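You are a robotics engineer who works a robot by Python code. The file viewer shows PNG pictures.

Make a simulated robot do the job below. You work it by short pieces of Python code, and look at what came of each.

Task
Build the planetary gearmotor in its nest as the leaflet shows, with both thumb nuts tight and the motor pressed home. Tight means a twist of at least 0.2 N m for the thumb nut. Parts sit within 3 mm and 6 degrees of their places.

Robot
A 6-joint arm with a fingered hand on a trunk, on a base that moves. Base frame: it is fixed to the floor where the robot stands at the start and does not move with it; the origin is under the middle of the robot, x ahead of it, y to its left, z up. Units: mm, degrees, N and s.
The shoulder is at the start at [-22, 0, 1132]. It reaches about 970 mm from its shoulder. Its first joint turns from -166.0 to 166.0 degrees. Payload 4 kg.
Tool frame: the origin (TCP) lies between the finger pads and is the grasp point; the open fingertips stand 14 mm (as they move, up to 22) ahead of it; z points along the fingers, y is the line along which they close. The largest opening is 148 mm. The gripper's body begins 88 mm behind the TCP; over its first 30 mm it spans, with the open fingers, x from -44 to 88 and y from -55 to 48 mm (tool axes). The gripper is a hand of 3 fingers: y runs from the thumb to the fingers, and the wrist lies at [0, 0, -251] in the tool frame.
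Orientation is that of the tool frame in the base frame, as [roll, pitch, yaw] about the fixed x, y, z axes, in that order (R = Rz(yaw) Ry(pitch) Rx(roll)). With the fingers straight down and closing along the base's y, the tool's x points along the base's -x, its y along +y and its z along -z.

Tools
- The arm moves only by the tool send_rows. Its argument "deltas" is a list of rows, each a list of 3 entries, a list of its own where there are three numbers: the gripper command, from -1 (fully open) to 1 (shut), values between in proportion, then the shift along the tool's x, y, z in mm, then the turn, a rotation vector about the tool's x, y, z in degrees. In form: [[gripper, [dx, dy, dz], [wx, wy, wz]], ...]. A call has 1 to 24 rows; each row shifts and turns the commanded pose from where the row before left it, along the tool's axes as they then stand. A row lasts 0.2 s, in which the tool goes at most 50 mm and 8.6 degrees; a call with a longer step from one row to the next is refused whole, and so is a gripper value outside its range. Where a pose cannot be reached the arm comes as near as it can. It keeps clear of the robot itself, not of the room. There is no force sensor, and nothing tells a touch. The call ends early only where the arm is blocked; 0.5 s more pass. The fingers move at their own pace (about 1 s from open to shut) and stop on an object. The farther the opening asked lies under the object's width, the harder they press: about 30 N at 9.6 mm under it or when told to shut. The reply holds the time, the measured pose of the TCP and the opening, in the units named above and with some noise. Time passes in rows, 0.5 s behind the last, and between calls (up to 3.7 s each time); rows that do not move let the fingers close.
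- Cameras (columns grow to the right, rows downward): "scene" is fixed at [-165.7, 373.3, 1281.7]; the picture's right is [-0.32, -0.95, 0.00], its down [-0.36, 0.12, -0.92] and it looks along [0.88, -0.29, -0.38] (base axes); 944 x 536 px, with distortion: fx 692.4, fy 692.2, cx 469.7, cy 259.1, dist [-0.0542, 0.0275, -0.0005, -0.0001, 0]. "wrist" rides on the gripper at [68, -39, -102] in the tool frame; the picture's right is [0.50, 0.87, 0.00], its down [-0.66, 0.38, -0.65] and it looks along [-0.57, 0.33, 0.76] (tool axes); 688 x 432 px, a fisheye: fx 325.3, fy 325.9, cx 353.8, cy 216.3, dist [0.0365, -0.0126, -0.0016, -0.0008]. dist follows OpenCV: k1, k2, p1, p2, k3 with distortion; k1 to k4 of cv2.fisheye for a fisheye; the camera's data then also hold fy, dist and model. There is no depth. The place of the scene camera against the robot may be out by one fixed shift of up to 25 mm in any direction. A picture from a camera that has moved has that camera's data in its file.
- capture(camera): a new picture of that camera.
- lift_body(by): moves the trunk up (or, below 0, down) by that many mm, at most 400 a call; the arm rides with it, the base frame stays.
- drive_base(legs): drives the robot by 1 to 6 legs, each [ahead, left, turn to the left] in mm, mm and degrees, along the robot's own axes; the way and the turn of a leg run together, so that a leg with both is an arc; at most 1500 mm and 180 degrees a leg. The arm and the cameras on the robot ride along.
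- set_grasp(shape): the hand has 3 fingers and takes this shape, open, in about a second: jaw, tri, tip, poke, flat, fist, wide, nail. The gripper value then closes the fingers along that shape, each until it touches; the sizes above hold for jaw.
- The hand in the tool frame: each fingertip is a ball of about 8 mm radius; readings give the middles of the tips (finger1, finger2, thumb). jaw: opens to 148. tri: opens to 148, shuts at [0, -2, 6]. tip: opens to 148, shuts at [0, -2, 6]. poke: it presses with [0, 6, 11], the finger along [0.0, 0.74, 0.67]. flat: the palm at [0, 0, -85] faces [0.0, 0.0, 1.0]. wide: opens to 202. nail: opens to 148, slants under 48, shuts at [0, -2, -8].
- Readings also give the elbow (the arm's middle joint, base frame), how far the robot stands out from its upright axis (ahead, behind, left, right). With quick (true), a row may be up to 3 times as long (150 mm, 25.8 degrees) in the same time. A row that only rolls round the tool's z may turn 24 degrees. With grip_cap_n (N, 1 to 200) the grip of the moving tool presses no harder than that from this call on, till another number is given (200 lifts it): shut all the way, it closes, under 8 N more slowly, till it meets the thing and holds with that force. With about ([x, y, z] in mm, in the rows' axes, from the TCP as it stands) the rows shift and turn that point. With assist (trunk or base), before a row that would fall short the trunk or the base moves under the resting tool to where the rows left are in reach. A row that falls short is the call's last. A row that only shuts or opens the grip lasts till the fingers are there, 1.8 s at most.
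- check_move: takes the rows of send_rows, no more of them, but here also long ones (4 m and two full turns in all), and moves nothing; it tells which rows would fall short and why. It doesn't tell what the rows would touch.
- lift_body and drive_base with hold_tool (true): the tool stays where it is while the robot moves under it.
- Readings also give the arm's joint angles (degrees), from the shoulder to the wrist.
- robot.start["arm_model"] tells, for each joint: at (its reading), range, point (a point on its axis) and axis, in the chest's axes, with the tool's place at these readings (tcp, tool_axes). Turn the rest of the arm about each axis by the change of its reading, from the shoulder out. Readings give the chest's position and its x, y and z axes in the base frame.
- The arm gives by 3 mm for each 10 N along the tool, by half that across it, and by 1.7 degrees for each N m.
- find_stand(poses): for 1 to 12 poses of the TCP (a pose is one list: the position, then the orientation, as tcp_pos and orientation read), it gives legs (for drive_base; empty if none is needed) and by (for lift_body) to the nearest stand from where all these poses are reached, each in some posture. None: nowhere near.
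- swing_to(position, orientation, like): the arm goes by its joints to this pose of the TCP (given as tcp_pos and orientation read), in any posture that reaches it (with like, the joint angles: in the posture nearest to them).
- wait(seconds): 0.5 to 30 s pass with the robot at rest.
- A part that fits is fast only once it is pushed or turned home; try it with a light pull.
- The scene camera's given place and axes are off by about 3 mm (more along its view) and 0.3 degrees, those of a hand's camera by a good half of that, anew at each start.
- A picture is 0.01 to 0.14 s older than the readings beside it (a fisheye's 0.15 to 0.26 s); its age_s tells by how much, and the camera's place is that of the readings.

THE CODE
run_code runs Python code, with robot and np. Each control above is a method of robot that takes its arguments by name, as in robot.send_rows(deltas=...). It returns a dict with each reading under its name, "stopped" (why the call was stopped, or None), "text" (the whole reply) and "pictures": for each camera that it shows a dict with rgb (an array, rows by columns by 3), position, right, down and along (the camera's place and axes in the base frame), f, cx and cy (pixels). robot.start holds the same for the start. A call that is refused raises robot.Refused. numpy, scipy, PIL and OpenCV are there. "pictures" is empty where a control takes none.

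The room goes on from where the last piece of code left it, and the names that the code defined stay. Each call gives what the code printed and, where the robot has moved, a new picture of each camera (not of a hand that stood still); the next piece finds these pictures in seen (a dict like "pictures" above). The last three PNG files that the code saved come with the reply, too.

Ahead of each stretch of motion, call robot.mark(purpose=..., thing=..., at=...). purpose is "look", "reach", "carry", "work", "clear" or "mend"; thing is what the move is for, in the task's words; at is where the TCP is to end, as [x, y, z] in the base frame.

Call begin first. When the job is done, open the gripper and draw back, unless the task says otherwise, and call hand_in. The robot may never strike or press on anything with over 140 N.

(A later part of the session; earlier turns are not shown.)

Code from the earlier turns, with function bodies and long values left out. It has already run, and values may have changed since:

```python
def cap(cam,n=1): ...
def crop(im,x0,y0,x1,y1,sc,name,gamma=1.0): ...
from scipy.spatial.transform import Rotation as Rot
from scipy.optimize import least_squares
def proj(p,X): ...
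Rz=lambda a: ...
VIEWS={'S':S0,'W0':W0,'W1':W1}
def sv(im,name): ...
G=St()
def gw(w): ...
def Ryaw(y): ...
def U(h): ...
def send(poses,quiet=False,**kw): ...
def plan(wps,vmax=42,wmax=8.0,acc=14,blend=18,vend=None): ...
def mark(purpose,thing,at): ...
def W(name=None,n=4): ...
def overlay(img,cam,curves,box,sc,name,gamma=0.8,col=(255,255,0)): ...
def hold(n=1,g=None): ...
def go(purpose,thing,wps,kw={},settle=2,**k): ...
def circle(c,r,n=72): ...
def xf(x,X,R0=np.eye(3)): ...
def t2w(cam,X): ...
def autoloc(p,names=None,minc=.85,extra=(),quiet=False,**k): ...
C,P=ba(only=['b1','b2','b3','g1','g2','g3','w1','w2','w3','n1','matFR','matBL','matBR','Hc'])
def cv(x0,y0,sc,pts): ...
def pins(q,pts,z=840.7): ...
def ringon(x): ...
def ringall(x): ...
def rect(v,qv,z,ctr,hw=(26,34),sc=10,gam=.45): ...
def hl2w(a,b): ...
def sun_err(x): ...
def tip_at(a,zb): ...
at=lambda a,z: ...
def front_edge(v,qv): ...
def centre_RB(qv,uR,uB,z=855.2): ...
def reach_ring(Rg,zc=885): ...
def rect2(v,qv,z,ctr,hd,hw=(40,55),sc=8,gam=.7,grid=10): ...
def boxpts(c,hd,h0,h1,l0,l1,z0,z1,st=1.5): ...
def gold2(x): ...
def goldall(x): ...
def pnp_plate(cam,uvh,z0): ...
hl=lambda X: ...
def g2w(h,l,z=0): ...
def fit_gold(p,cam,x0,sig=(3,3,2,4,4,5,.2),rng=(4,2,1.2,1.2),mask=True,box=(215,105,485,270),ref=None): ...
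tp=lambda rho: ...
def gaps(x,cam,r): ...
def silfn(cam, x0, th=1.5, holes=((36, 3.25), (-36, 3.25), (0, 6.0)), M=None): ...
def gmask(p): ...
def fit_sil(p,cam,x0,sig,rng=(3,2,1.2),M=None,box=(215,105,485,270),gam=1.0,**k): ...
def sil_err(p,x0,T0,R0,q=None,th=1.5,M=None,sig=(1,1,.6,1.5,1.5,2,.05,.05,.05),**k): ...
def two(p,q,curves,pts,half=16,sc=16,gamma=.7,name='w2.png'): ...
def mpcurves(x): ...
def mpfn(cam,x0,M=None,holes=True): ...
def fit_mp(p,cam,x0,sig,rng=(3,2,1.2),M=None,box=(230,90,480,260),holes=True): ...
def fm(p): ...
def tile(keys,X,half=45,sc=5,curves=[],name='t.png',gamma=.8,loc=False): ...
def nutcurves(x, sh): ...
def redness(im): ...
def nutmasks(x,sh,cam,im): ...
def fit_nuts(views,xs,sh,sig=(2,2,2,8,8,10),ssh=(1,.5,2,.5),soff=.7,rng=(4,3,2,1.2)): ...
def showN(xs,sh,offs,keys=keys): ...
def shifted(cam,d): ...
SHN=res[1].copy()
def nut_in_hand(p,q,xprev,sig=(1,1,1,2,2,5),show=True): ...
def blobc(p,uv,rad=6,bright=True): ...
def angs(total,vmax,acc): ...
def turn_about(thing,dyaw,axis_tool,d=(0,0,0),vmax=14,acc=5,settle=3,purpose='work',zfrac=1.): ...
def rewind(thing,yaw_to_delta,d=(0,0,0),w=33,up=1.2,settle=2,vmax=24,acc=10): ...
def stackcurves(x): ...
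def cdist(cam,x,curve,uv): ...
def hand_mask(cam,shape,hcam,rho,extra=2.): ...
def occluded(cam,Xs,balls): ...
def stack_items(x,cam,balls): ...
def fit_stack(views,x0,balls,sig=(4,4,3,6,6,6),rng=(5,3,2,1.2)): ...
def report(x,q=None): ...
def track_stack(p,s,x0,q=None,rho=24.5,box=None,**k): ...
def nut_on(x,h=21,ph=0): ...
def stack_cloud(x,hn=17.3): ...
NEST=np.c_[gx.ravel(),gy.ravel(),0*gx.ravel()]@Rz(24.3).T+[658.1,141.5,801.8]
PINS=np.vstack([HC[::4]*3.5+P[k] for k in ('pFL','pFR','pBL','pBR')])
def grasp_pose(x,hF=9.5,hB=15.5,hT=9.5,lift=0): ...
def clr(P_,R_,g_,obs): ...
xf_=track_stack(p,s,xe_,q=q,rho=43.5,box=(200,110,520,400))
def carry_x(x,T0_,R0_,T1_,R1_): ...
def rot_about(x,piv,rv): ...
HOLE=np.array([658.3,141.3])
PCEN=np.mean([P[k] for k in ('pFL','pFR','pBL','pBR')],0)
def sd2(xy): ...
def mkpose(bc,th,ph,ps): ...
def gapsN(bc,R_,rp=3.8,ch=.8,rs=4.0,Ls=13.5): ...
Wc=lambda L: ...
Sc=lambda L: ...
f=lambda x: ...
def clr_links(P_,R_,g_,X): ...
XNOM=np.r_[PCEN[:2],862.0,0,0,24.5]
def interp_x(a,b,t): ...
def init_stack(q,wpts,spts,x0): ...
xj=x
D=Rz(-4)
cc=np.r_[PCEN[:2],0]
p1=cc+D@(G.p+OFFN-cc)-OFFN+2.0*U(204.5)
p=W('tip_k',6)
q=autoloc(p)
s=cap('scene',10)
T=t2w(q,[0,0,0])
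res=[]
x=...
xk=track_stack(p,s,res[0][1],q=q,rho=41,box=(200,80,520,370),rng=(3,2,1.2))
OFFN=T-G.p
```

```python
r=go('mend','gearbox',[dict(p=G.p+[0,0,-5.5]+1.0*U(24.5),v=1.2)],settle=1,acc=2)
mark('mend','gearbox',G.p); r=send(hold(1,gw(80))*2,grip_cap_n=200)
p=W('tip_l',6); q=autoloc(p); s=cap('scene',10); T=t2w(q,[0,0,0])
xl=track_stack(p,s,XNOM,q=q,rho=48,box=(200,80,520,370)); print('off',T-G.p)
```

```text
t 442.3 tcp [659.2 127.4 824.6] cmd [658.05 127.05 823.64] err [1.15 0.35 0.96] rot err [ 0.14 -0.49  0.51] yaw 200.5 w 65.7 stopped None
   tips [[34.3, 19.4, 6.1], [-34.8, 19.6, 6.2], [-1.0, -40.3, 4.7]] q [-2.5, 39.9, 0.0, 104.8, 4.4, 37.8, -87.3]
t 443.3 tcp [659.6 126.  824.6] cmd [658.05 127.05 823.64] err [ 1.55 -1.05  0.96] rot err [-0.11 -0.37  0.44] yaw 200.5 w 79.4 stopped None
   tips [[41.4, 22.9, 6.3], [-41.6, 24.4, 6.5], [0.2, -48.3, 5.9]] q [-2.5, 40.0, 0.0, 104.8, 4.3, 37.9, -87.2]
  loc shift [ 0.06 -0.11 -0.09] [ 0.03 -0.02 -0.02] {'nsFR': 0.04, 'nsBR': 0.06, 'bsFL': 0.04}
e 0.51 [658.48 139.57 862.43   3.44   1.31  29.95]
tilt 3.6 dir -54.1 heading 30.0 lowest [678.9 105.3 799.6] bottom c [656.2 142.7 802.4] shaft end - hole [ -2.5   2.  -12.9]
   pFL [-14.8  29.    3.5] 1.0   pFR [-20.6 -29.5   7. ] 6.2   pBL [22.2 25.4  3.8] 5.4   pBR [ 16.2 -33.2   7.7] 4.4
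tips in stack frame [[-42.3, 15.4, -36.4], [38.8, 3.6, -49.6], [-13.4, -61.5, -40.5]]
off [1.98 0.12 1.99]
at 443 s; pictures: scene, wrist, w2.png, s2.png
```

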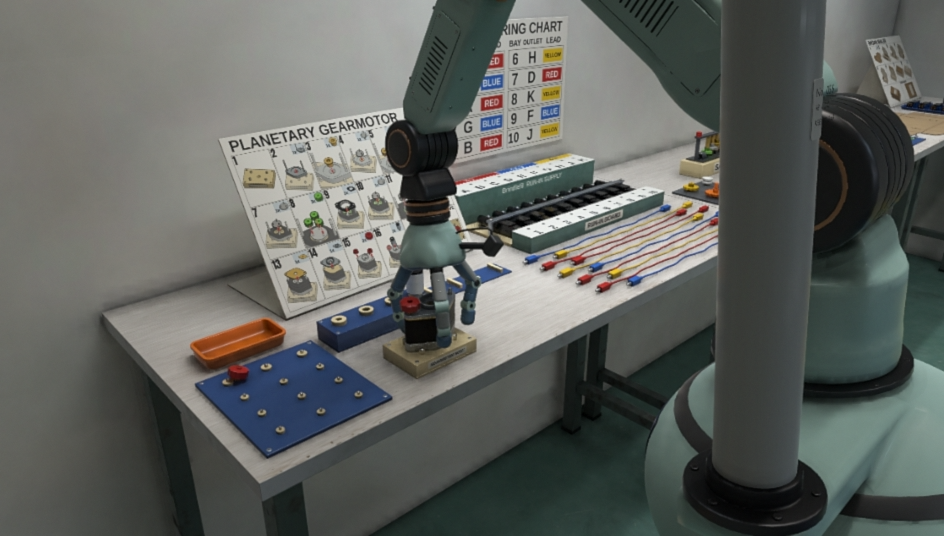

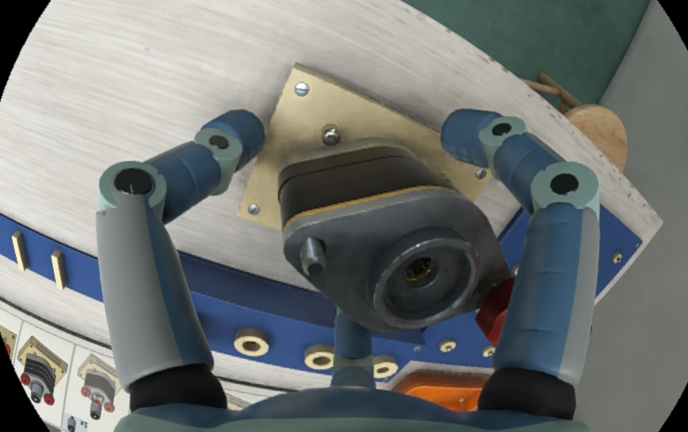

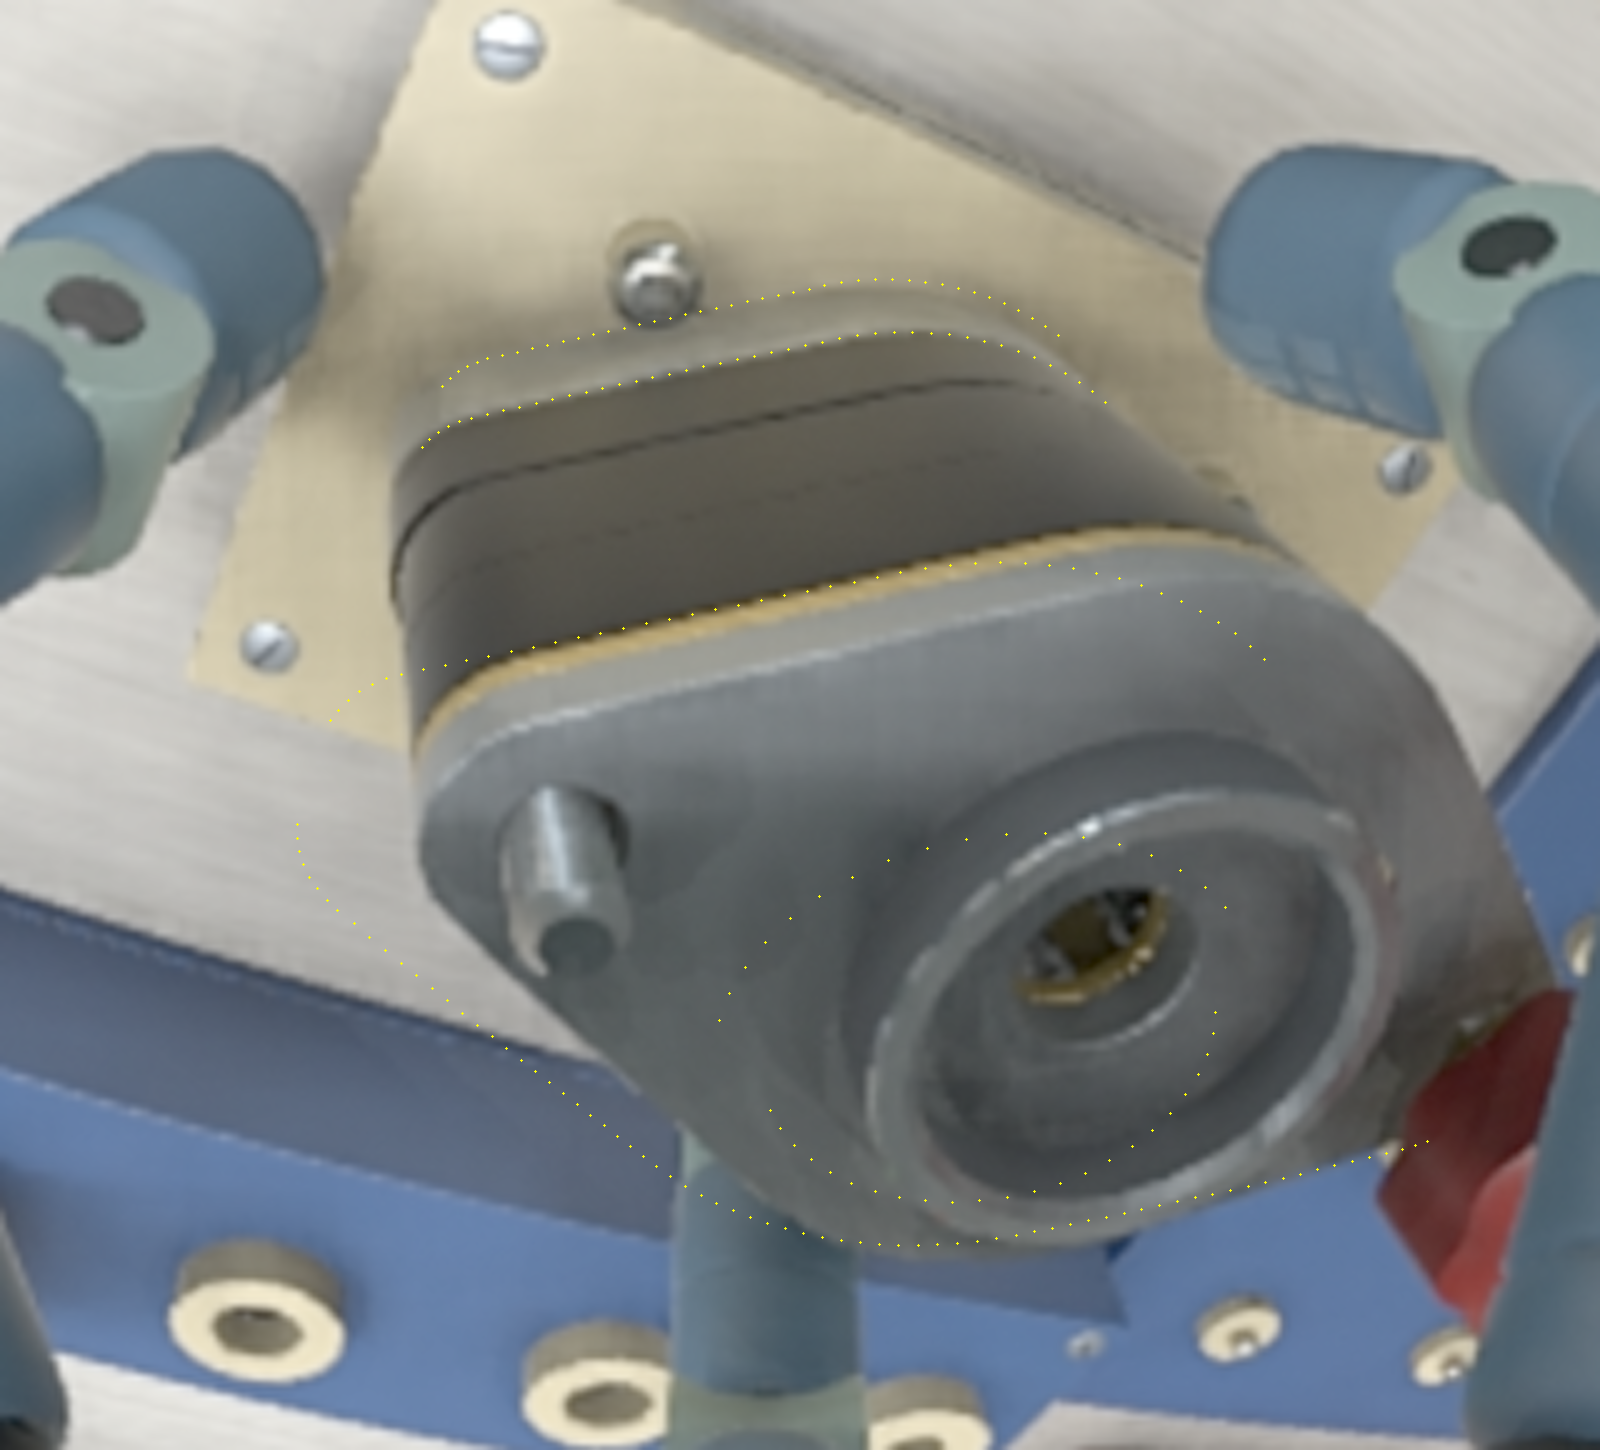

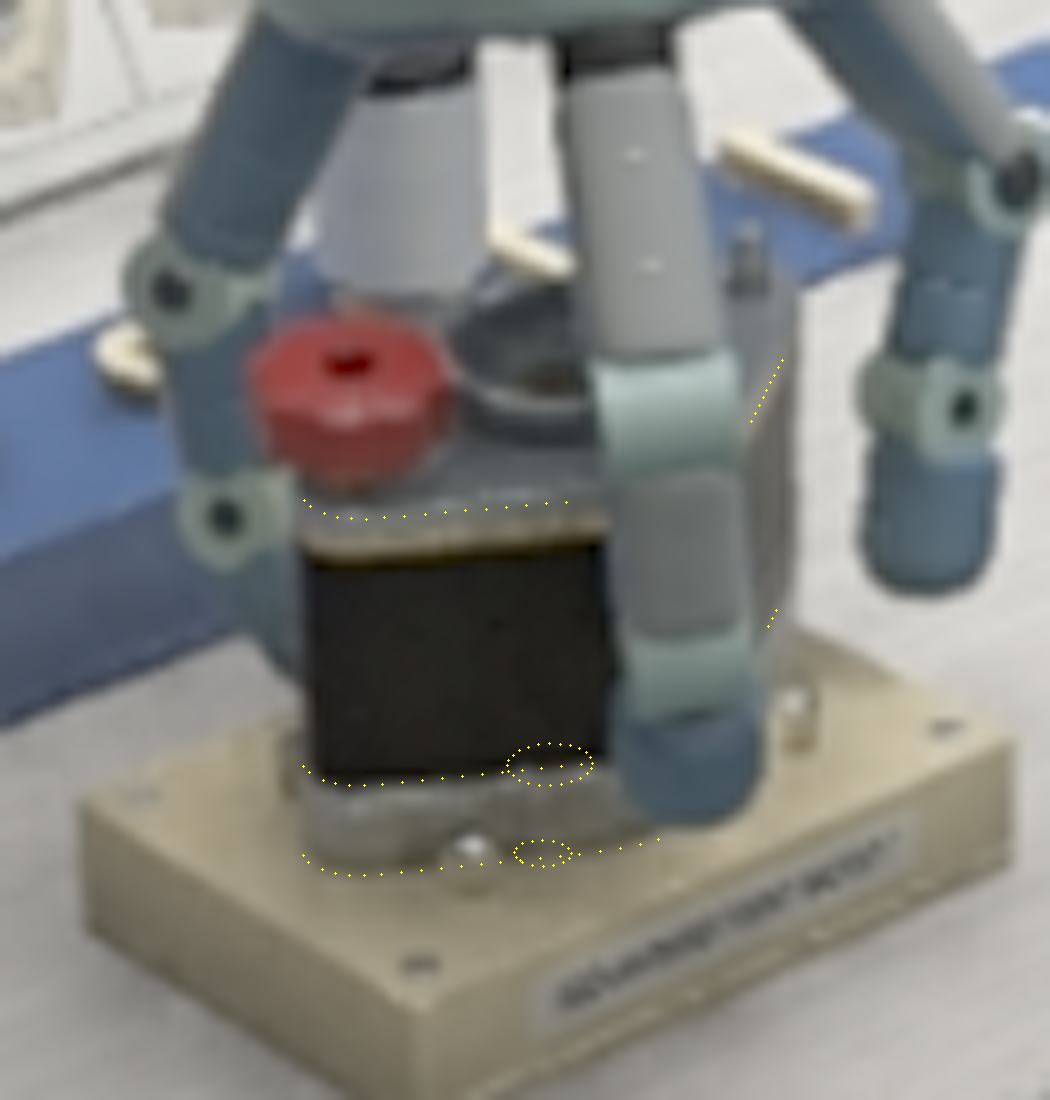

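```python
xl=track_stack(p,s,xk,q=q,rho=48,box=(200,80,520,370),rng=(3,2,1.2)); OFFN=T-G.p
Tg,Rg=grasp_pose(xl,21,8,14); print(Tg-T,Rot.from_matrix(G.R.T@Rg).as_rotvec(degrees=True))
print(clr_links(Tg-OFFN,Rg,gw(70),stack_cloud(xl)),clr(Tg-OFFN,Rg,gw(62),dict(n=NEST,p=PINS+[0,0,3])))
Tn,Rn=grasp_pose(XNOM,21,8,14); print(clr(Tn-OFFN,Rn,gw(60),dict(n=NEST,p=PINS+[0,0,3])))
v=VIEWS['tip_l']; crop(v['f32'],315,115,350,150,24,'pin.png',.8)
```

```text
e 0.47 [650.58 141.85 865.5   -2.89  -7.04  25.39]
tilt 7.6 dir 170.4 heading 25.4 lowest [635.3 173.9 802.1] bottom c [658.4 140.5 805.8] shaft end - hole [ 1.9 -1.1 -9.4]
   pFL [-17.6  30.1   6.2] 3.9   pFR [-19.  -28.7   1.7] 4.4   pBL [19.4 29.5  1.9] 5.1   pBR [ 17.8 -29.4  -2.2] 3.7
tips in stack frame [[-41.5, 11.5, -33.1], [38.0, 8.4, -56.6], [-8.1, -61.4, -51.5]]
[2.49 2.06 1.39] [ 6.44 -5.44 -4.2 ]
[3.0, 10.5, 13.6, 2.8, 16.9, 22.1, 5.2, 10.9, 20.6] {'n': 4.6, 'p': 13.9}
{'n': -2.4, 'p': 14.3}
at 443 s; pictures: w2.png, s2.png, pin.png
```

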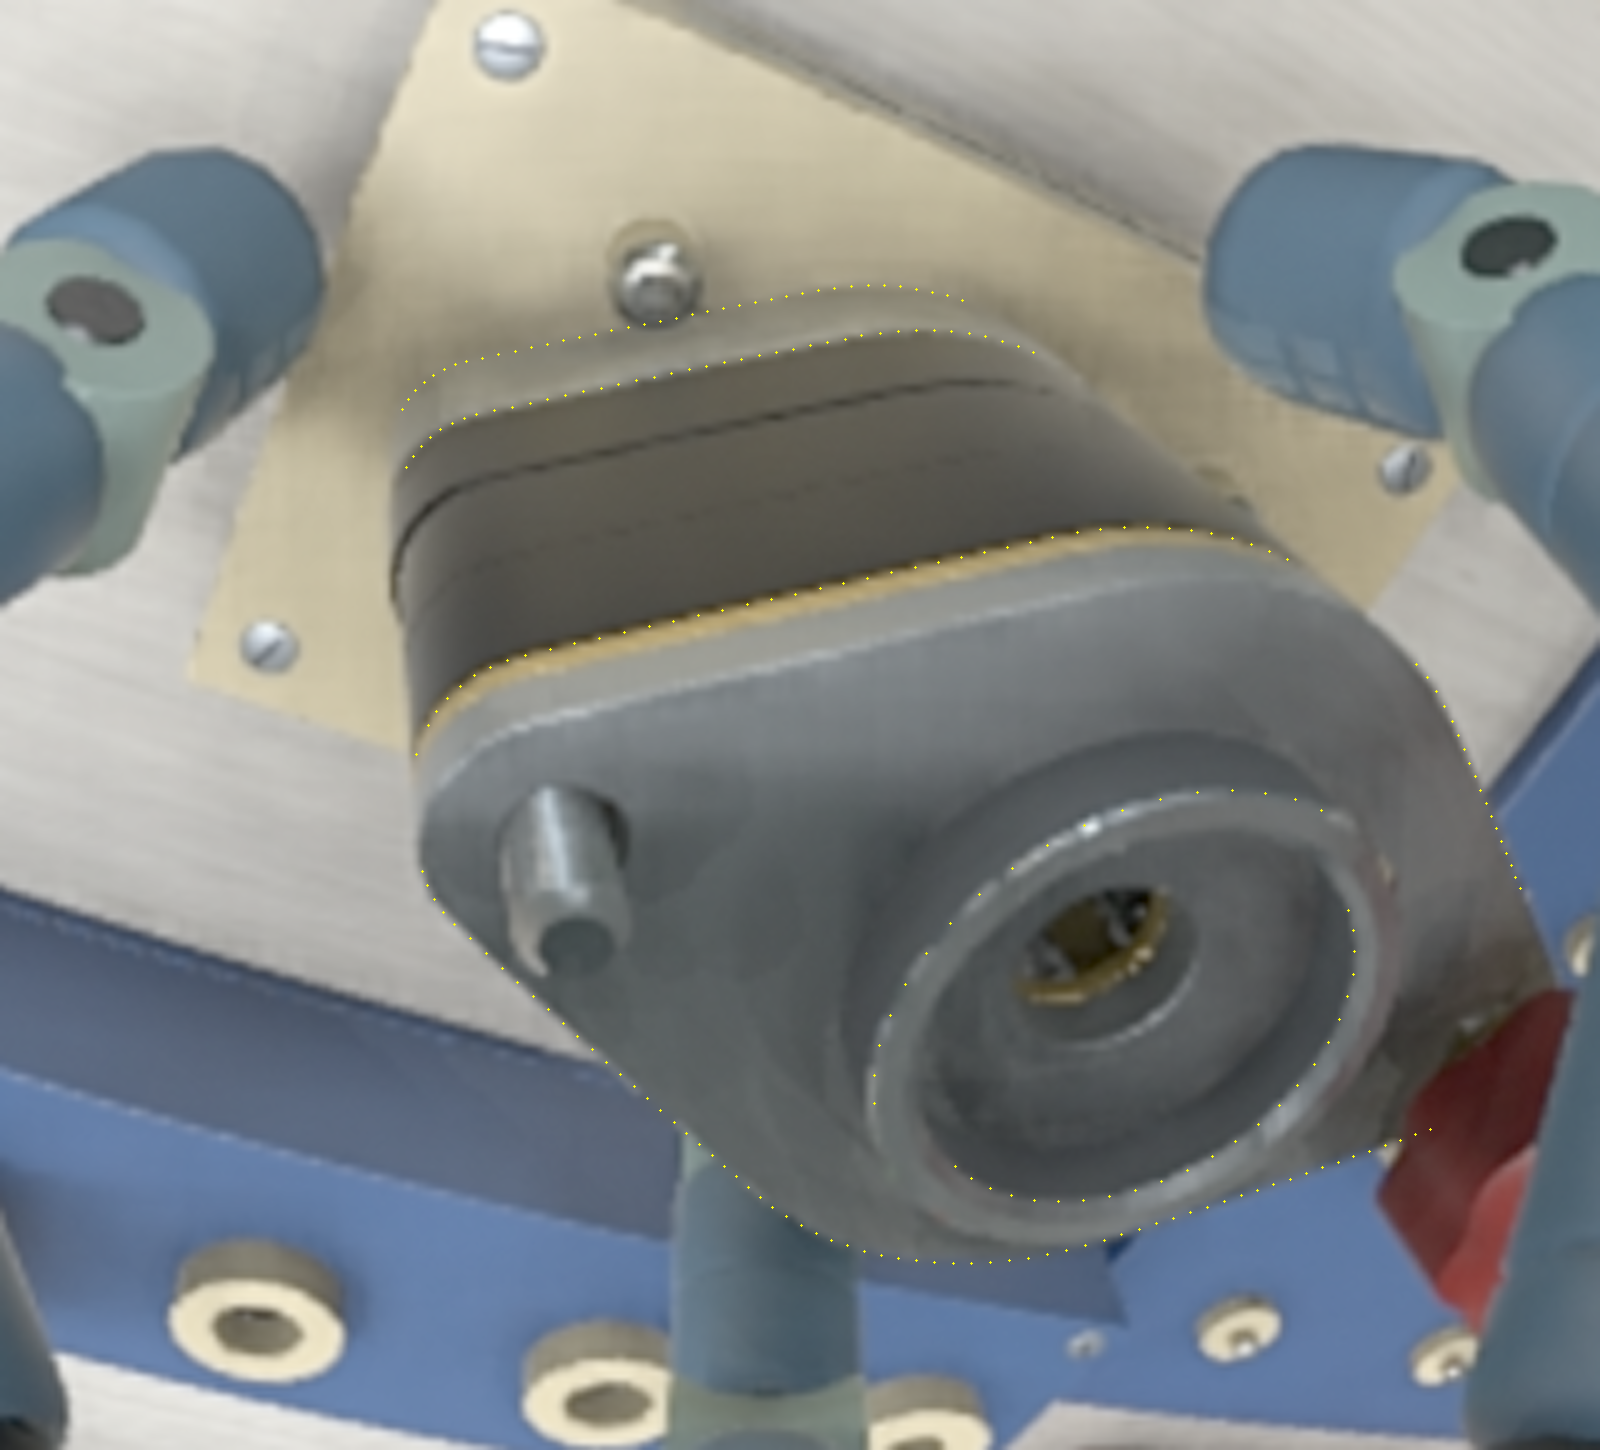

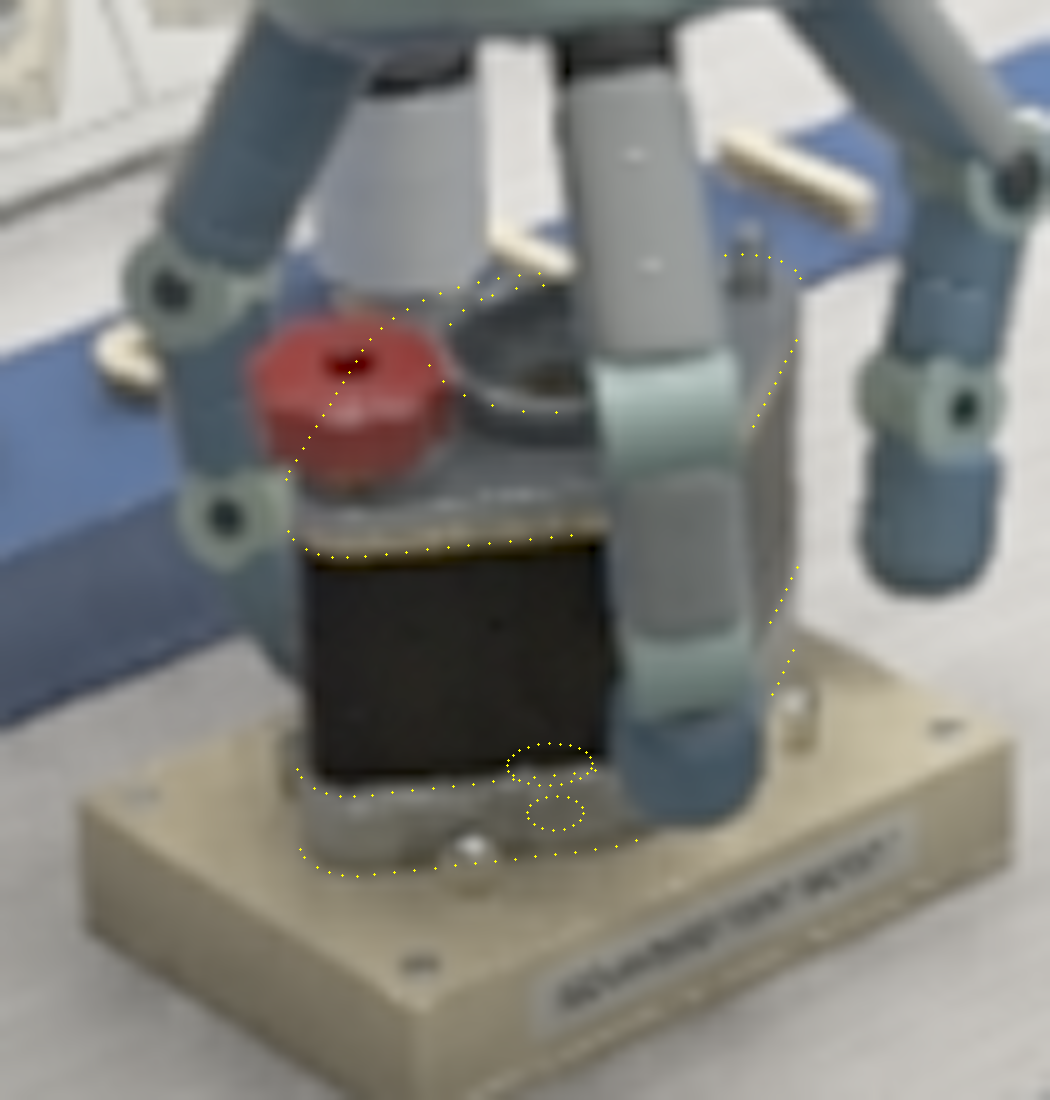

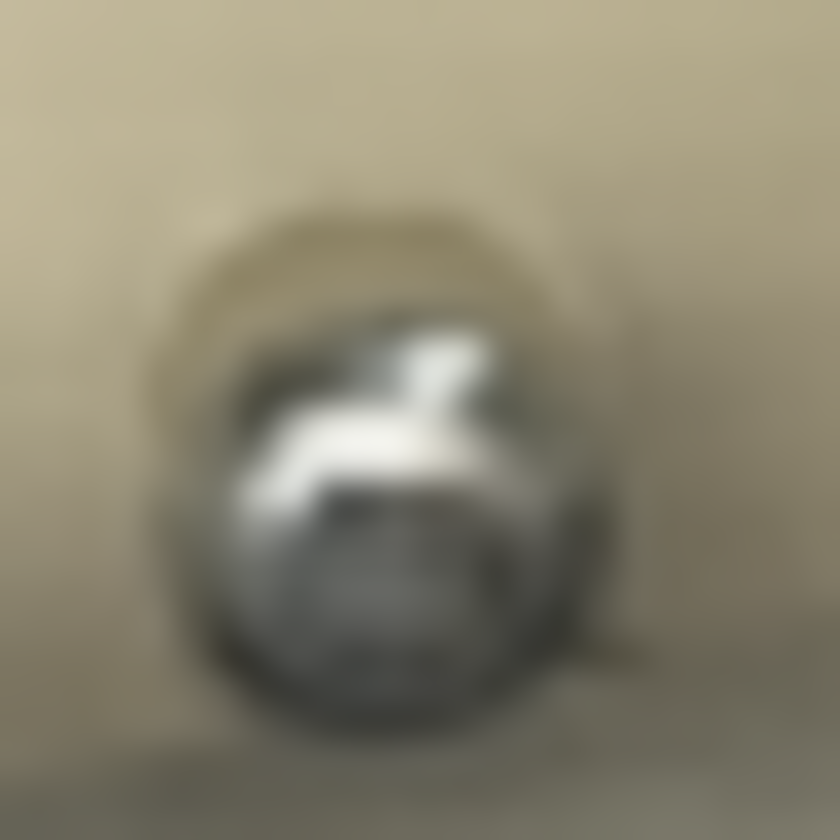

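```python
HS=(22.5,17.5,20)
Tg,Rg=grasp_pose(xl,*HS)
for t in (.33,.66,1):
    R_=G.R@Rot.from_rotvec(Rot.from_matrix(G.R.T@Rg).as_rotvec()*t).as_matrix(); print(clr_links(G.p+(Tg-OFFN-G.p)*t,R_,gw(80-8*t),stack_cloud(xl)))
r=go('mend','gearbox',[dict(p=Tg-OFFN,R=Rg,w=72,v=4)],settle=1,acc=3,wmax=3)
mark('mend','gearbox',G.p); r=send(hold(1,gw(57))*2,grip_cap_n=7)
x1=rot_about(xl,xf(xl,[[0,0,-60.2]])[0],[0,0,-4.0]); x2=np.r_[PCEN[:2],861.8,0,0,22.6]
T1,R1=grasp_pose(x1,*HS); T2,R2=grasp_pose(x2,*HS)
r=go('mend','gearbox',[dict(p=T1-OFFN,R=R1,v=1,b=0),dict(p=T2-OFFN,R=R2,v=1.2)],settle=3,acc=2,wmax=1.2)
p=W('tip_m',6); q=autoloc(p); s=cap('scene',10); T=t2w(q,[0,0,0])
xm_=track_stack(p,s,x2,q=q,rho=37,box=(200,80,520,370)); print('off',T-G.p)
```

```text
[7.8, 12.5, 17.4, 4.5, 18.4, 23.0, 9.2, 14.8, 23.1]
[6.3, 14.3, 18.4, 4.5, 17.6, 22.3, 7.6, 13.1, 22.4]
[4.5, 14.3, 19.4, 4.4, 16.7, 22.0, 6.2, 11.3, 22.1]
t 444.9 tcp [659.6 129.7 831.8] cmd [659.17 128.99 830.66] err [0.43 0.71 1.14] rot err [ 0.   -0.16  0.37] yaw 205.3 w 72.3 stopped None
   tips [[38.1, 22.1, 5.8], [-37.9, 22.1, 6.7], [-0.3, -44.1, 5.7]] q [-6.8, 34.8, 0.0, 114.9, -14.4, 22.1, -70.9]
t 446.3 tcp [659.8 129.6 831.7] cmd [659.17 128.99 830.66] err [0.63 0.61 1.04] rot err [ 0.   -0.16  0.37] yaw 205.3 w 58.7 stopped None
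   tips [[31.6, 17.6, 5.7], [-32.0, 17.8, 5.1], [-0.1, -37.6, 6.0]] q [-6.8, 34.9, 0.0, 114.9, -14.3, 22.2, -70.9]
t 449.4 tcp [663.1 128.1 826.5] cmd [661.74 128.57 825.6 ] err [ 1.36 -0.47  0.9 ] rot err [ 0.18 -0.18  0.09] yaw 202.6 w 59.1 stopped None
   tips [[32.2, 18.9, 5.7], [-32.0, 17.8, 5.1], [-0.5, -37.1, 5.1]] q [-3.8, 37.6, 0.0, 109.1, 0.2, 30.3, -84.4]
  loc shift [ 0.42 -0.23  0.51] [-0.08 -0.03 -0.01] {'nsFR': 0.04, 'bsFL': 0.07}
e 0.47 [658.63 141.71 862.88  -0.58   0.51  22.62]
tilt 0.8 dir 60.2 heading 22.6 lowest [648.1 181.2 802.3] bottom c [658.2 141.  802.7] shaft end - hole [ -0.1  -0.5 -12.6]
   pFL [-19.6  28.9   5.1] 5.0   pFR [-17.8 -30.    4.5] 4.1   pBL [17.6 30.   5.3] 3.9   pBR [ 19.1 -29.    5.1] 4.7
tips in stack frame [[-32.1, 5.0, -38.2], [32.1, 4.3, -41.4], [0.9, -50.8, -40.2]]
off [2.42 0.26 2.79]
at 449 s; pictures: scene, wrist, w2.png, s2.png
```

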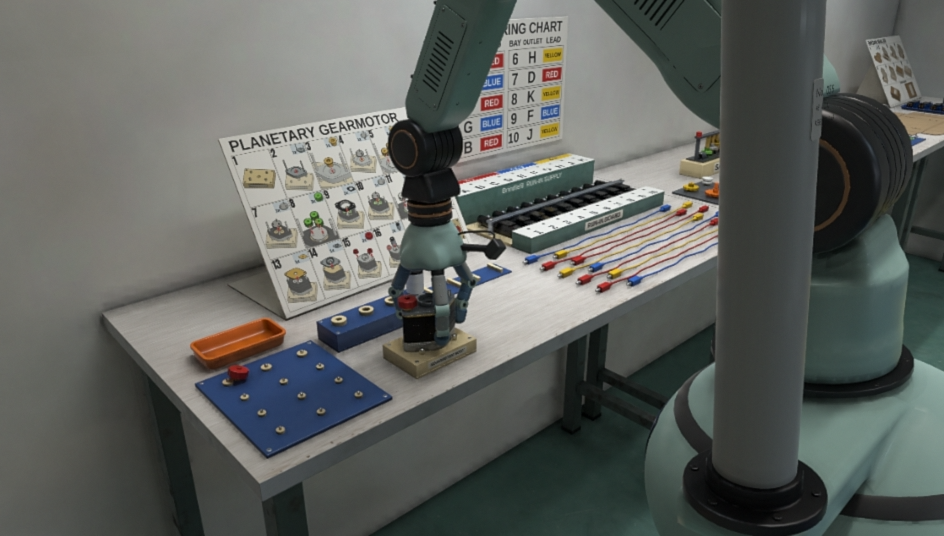

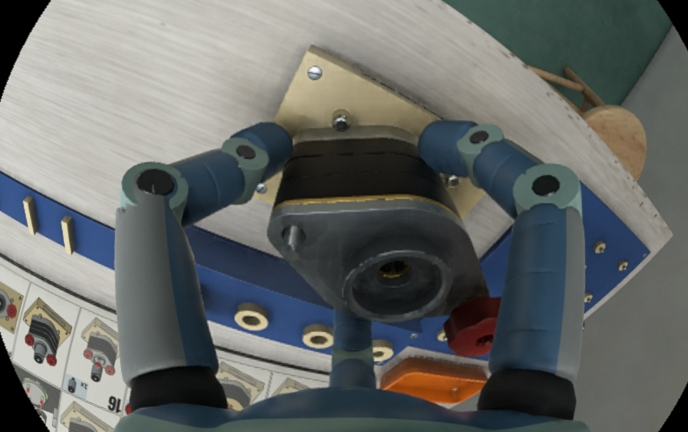

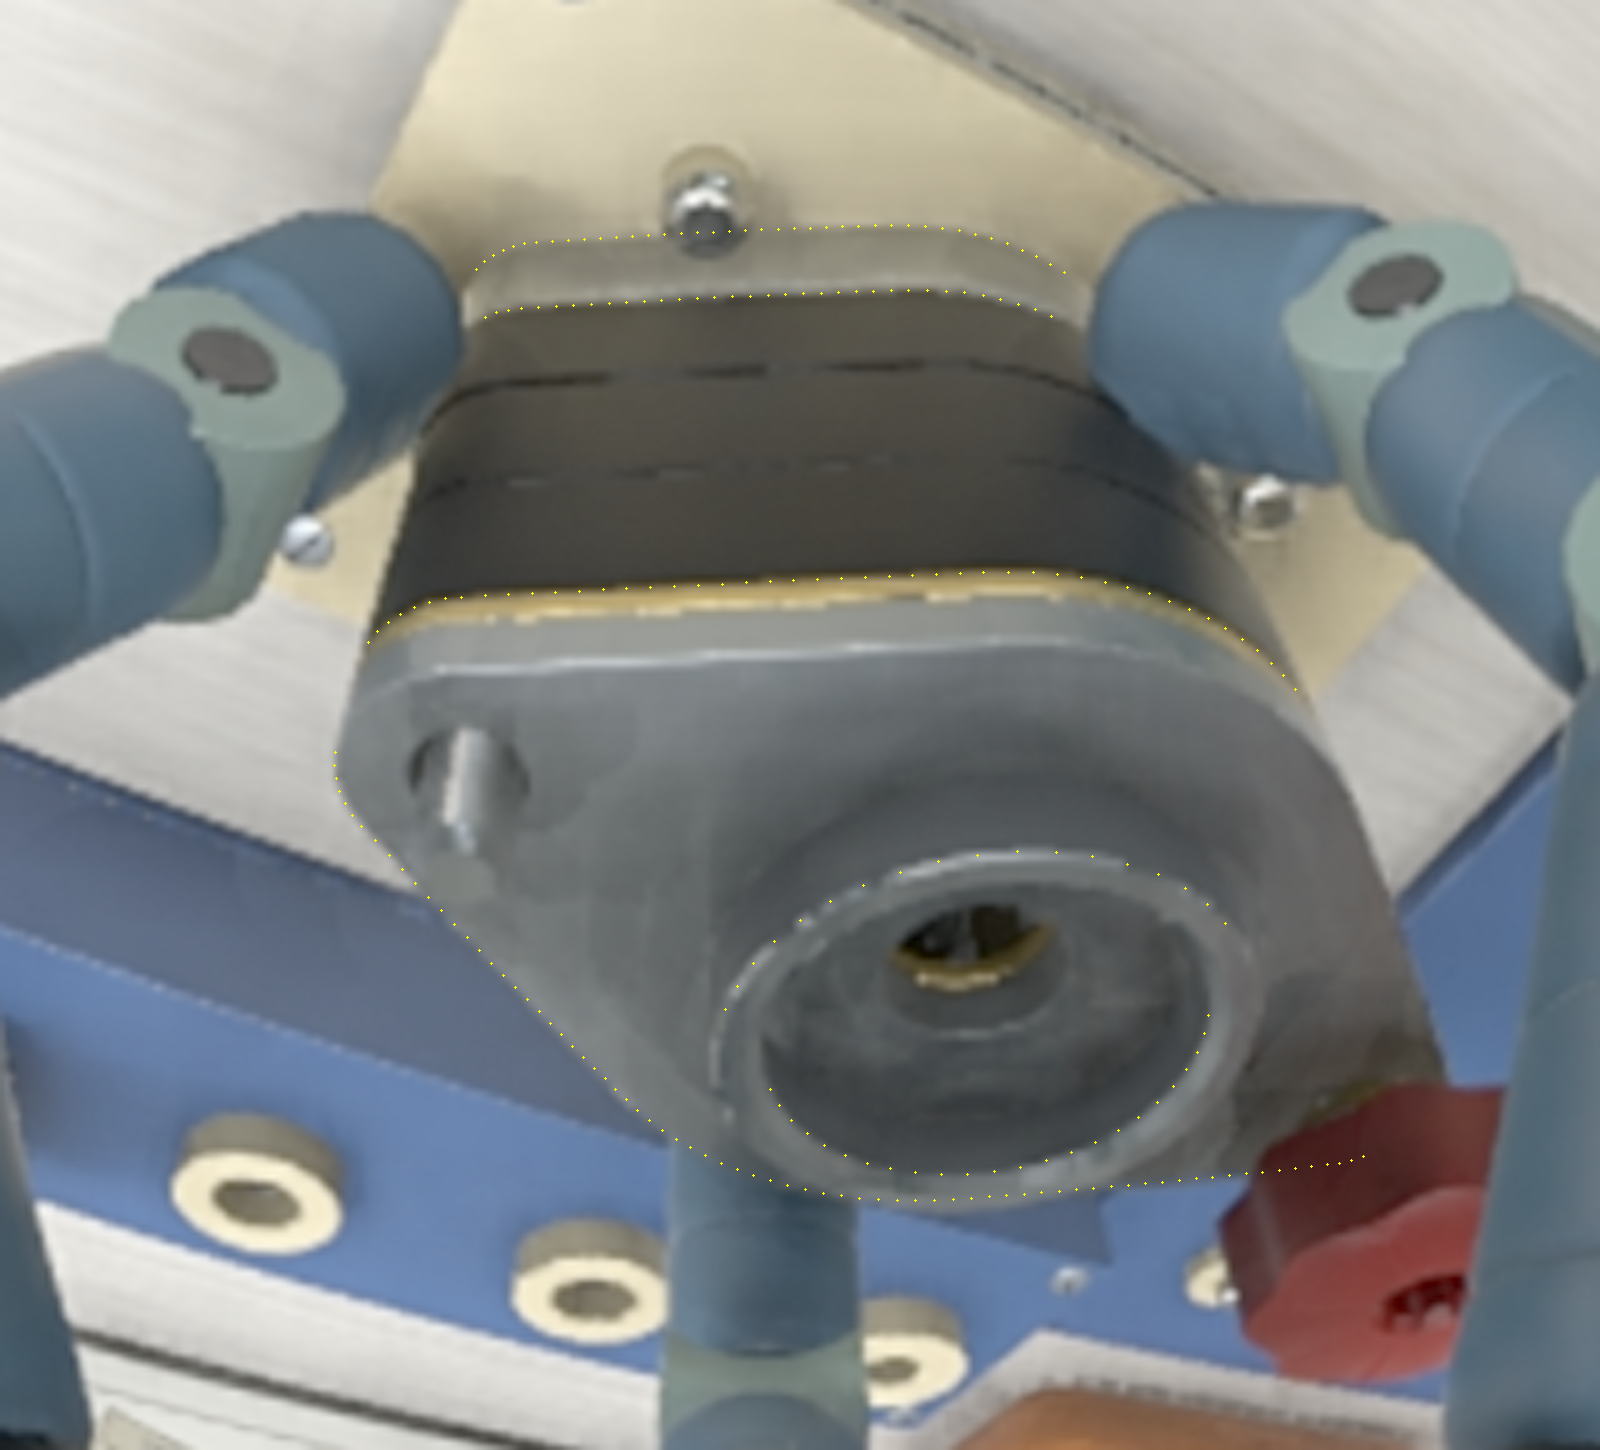

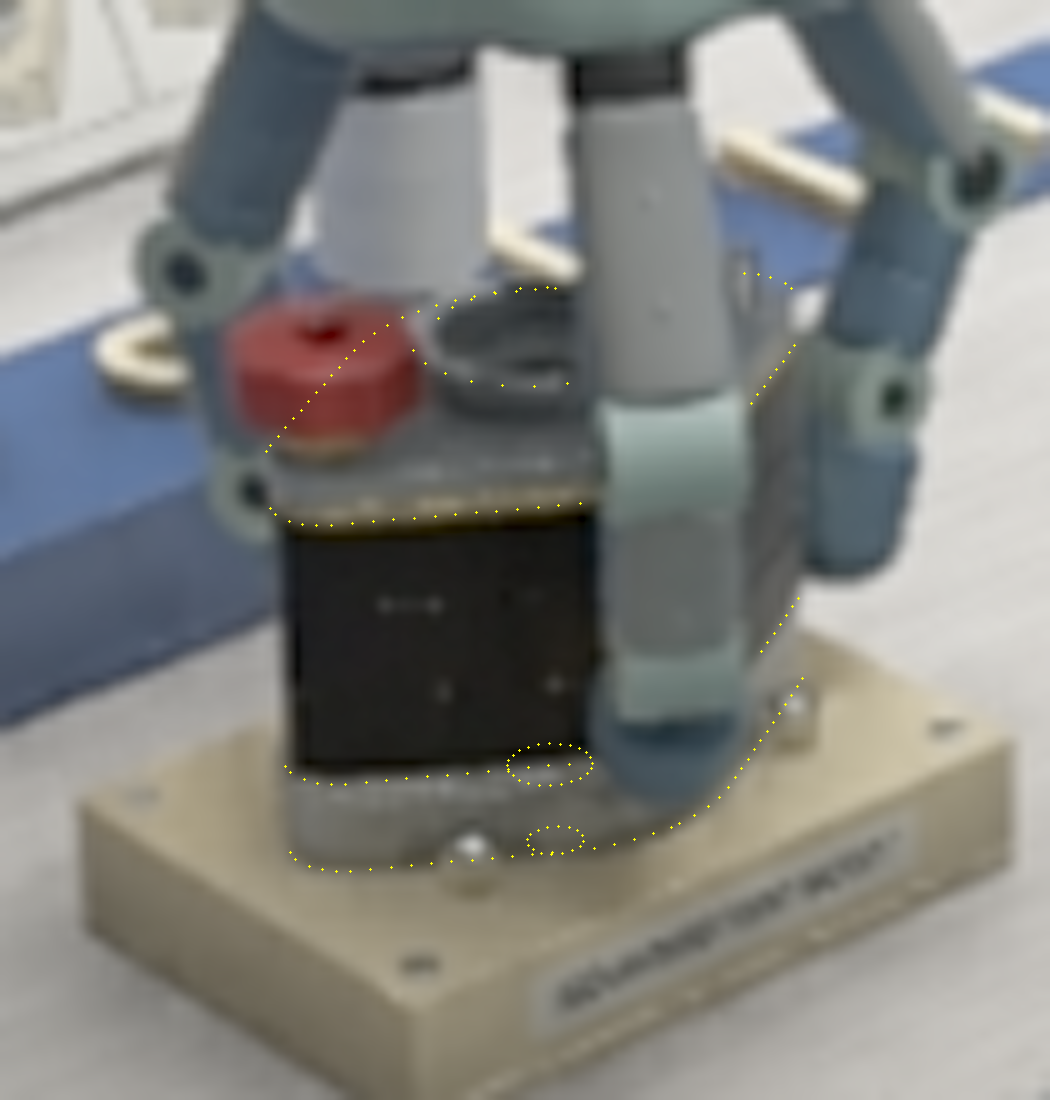

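```python
mark('mend','gearbox',G.p); r=send(hold(1,gw(80)),grip_cap_n=200)
OFFN=np.array([1.9,-.3,1.9]); XS_=np.r_[PCEN[:2],862.2,0,0,22.8]
wps=[dict(p=[G.p[0],G.p[1],898],R=Ryaw(202.6),v=22,b=8),dict(p=np.r_[xf(XS_,[[0,36,0]])[0][:2],905]-OFFN,v=22)]
ps=plan(wps,acc=8); print(min(clr(P_,R_,g_,dict(s=stack_cloud(XS_)))['s'] for P_,R_,g_ in ps))
r=go('mend','gearbox',wps,settle=3,acc=8)
p=W('up_a',6); q=autoloc(p); s=cap('scene',10); T=t2w(q,[0,0,0])
xu=track_stack(p,s,XS_,q=q,rho=48,box=(230,40,450,230)); print('off',T-G.p)
```

```text
t 450.5 tcp [663.3 128.  826.4] cmd [661.74 128.57 825.6 ] err [ 1.56 -0.57  0.8 ] rot err [ 0.27 -0.14  0.09] yaw 202.6 w 78.9 stopped None
   tips [[41.2, 23.2, 6.4], [-40.5, 23.9, 5.5], [0.2, -47.4, 4.6]] q [-3.7, 37.6, 0.0, 109.0, 0.2, 30.3, -84.5]
8.0
t 452.8 tcp [642.4 173.2 903.3] cmd [642.26 174.47 903.1 ] err [ 0.14 -1.27  0.2 ] rot err [ 0.17 -0.15  0.2 ] yaw 202.6 w 79.5 stopped None
   tips [[41.2, 23.2, 6.4], [-42.1, 23.6, 5.9], [0.2, -47.4, 4.6]] q [-10.3, 27.0, 0.0, 112.1, -2.2, 33.5, -75.9]
  loc shift [ 0.15 -0.2  -0.36] [-0.02 -0.01 -0.03] {'nsFL': 0.08, 'bsFL': 0.23, 'bsFR': 0.11, 'matFR': 0.15}
e 0.49 [658.8  141.42 862.39  -0.21   0.41  23.04]
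tilt 0.5 dir 39.0 heading 23.0 lowest [679.3 158.  802. ] bottom c [658.4 141.1 802.2] shaft end - hole [  0.1  -0.3 -13.1]
   pFL [-19.6  29.    5.5] 5.1   pFR [-18.3 -29.9   5.3] 4.4   pBL [17.6 29.9  5.6] 3.8   pBR [ 18.7 -29.2   5.7] 4.4
tips in stack frame [[-41.6, 59.5, 35.9], [41.7, 59.8, 37.5], [-0.8, -11.2, 37.9]]
off [2.14 0.29 1.96]
at 453 s; pictures: scene, wrist, w2.png, s2.png
```

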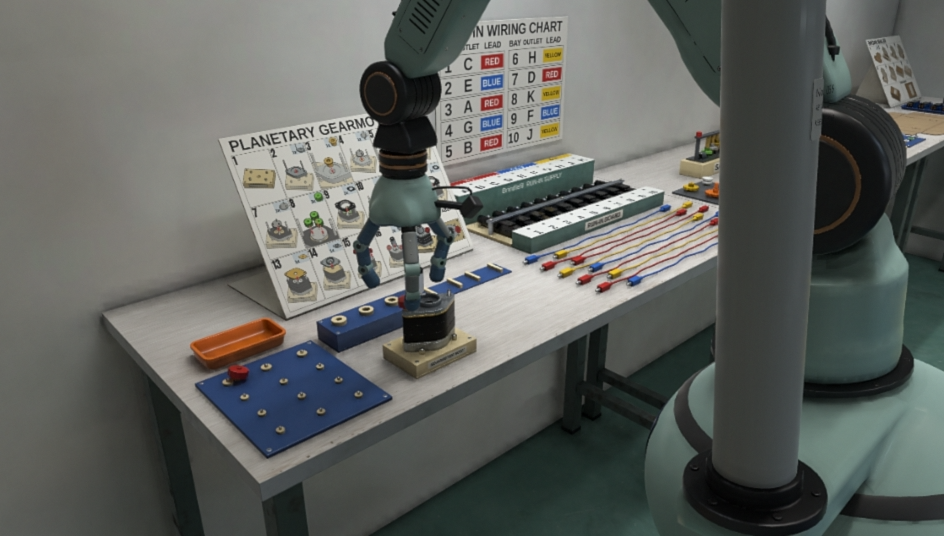

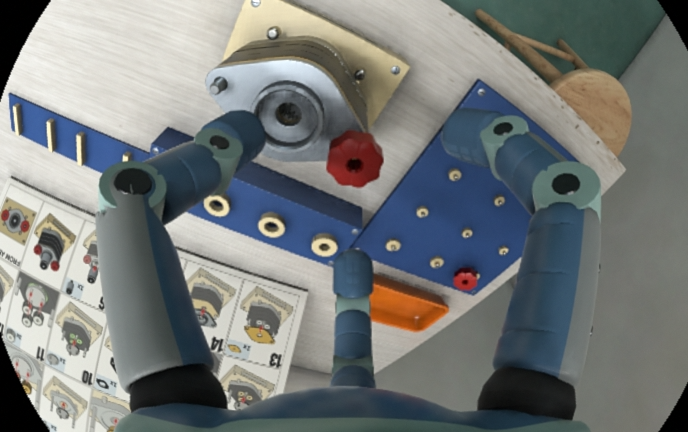

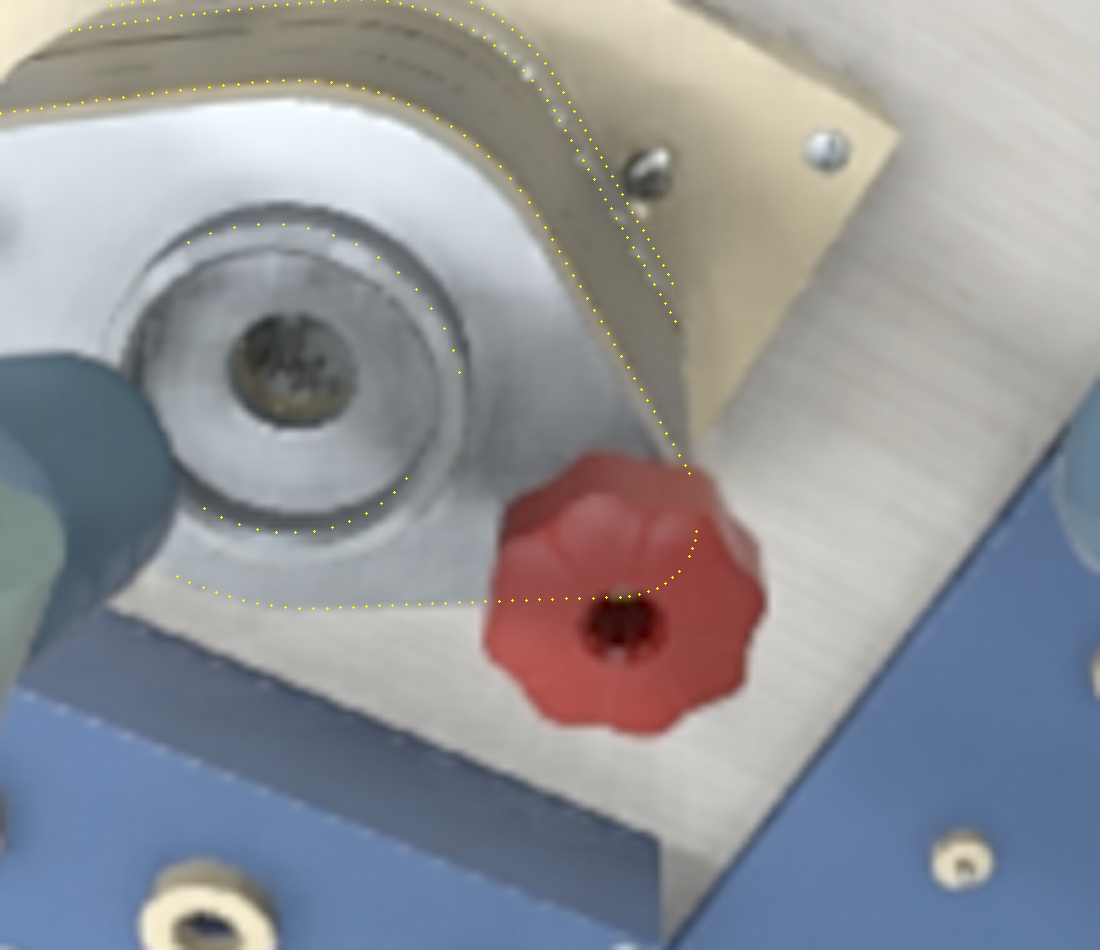

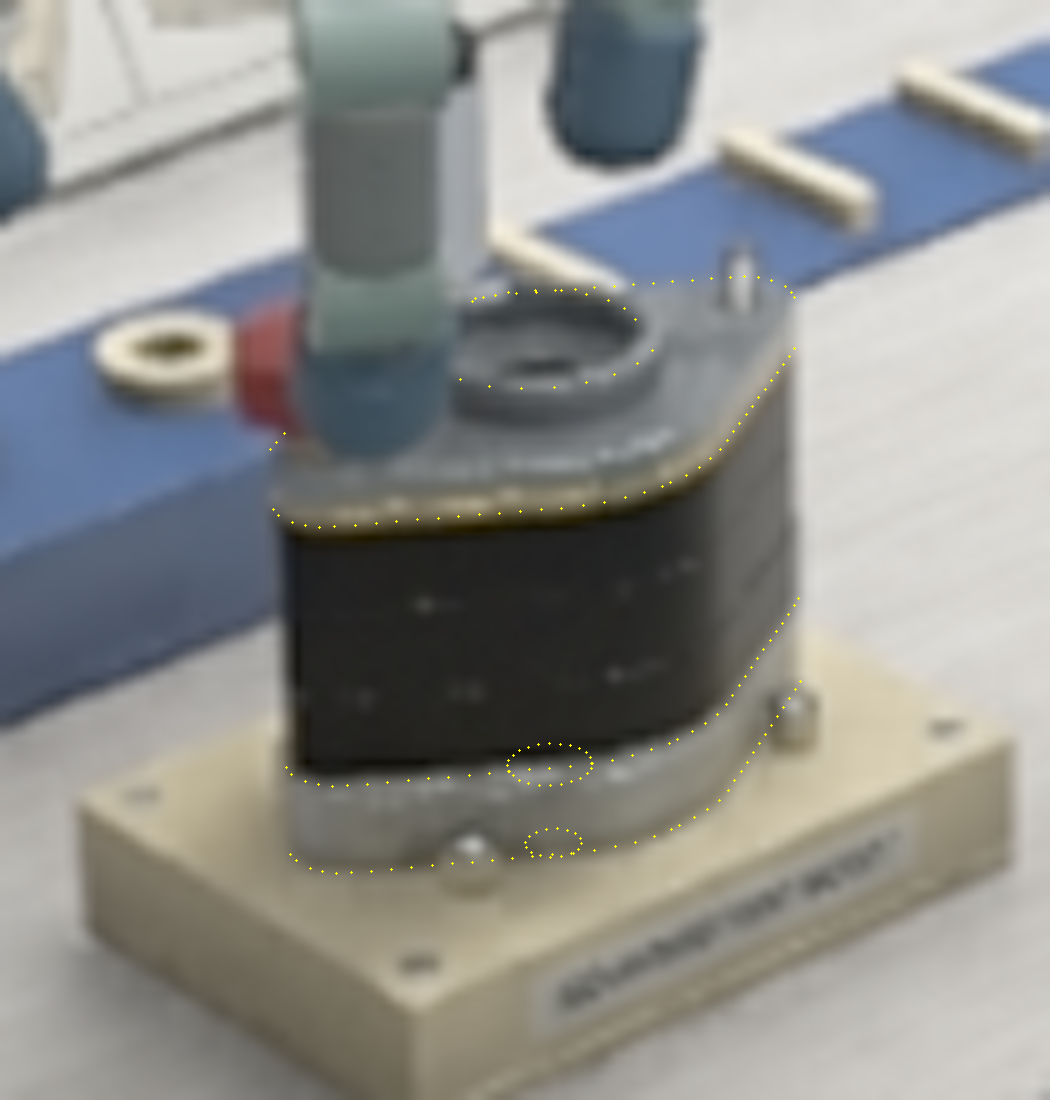

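```python
def fit_nut_free(p,q,xy,z0,sxy=.5,box=None):
    best=None
    for ph in (0,15,30):
        try: res=fit_nuts([(p['f32'],q)],np.r_[xy,z0,0,0,ph][None],SHN,sig=(sxy,sxy,2,2,2,12),ssh=(.05,.05,.1,.1),soff=.01,rng=(4,3,2,1.2))
        except ValueError: continue
        if best is None or res[3]<best[3]: best=res
    x=best[0][0]; print('  nut',x.round(2),round(best[3],2))
    u=proj(q,x[None,:3])[0].astype(int)
    overlay(p['f32'],q,[c_[::2] for c_ in nutcurves(x,SHN)[0]],(u[0]-55,u[1]-60,u[0]+55,u[1]+45),8,'wz.png'); return x
print(xf(xu,[[0,36,0],[0,-36,0]]))
xn=fit_nut_free(p,q,xf(xu,[[0,36,0]])[0][:2],879)
pf=VIEWS['tip_f']; qf=autoloc(pf)
cur=[xf(xf_,circle((0,36,z_),7,40)) for z_ in (0,3)]+nut_on(xf_,17,0)
a=overlay(pf['f32'],qf,[c_[::2] for c_ in cur],(420,295,510,390),8,None,gamma=.6); b=overlay(pf['f32'],qf,[],(420,295,510,390),8,None,gamma=.6); sv(np.hstack([a,b]),'w2.png')
```

```text
[[644.71 174.55 862.31]
 [672.9  108.3  862.47]]
  nut [644.85 175.63 878.04   0.17   0.22  19.57] 0.23
  loc shift [ 0.69  0.07 -0.04] [-0.02 -0.07 -0.01] {'nsBR': 0.05, 'bsFL': 0.04}
at 453 s; pictures: wz.png, w2.png
```

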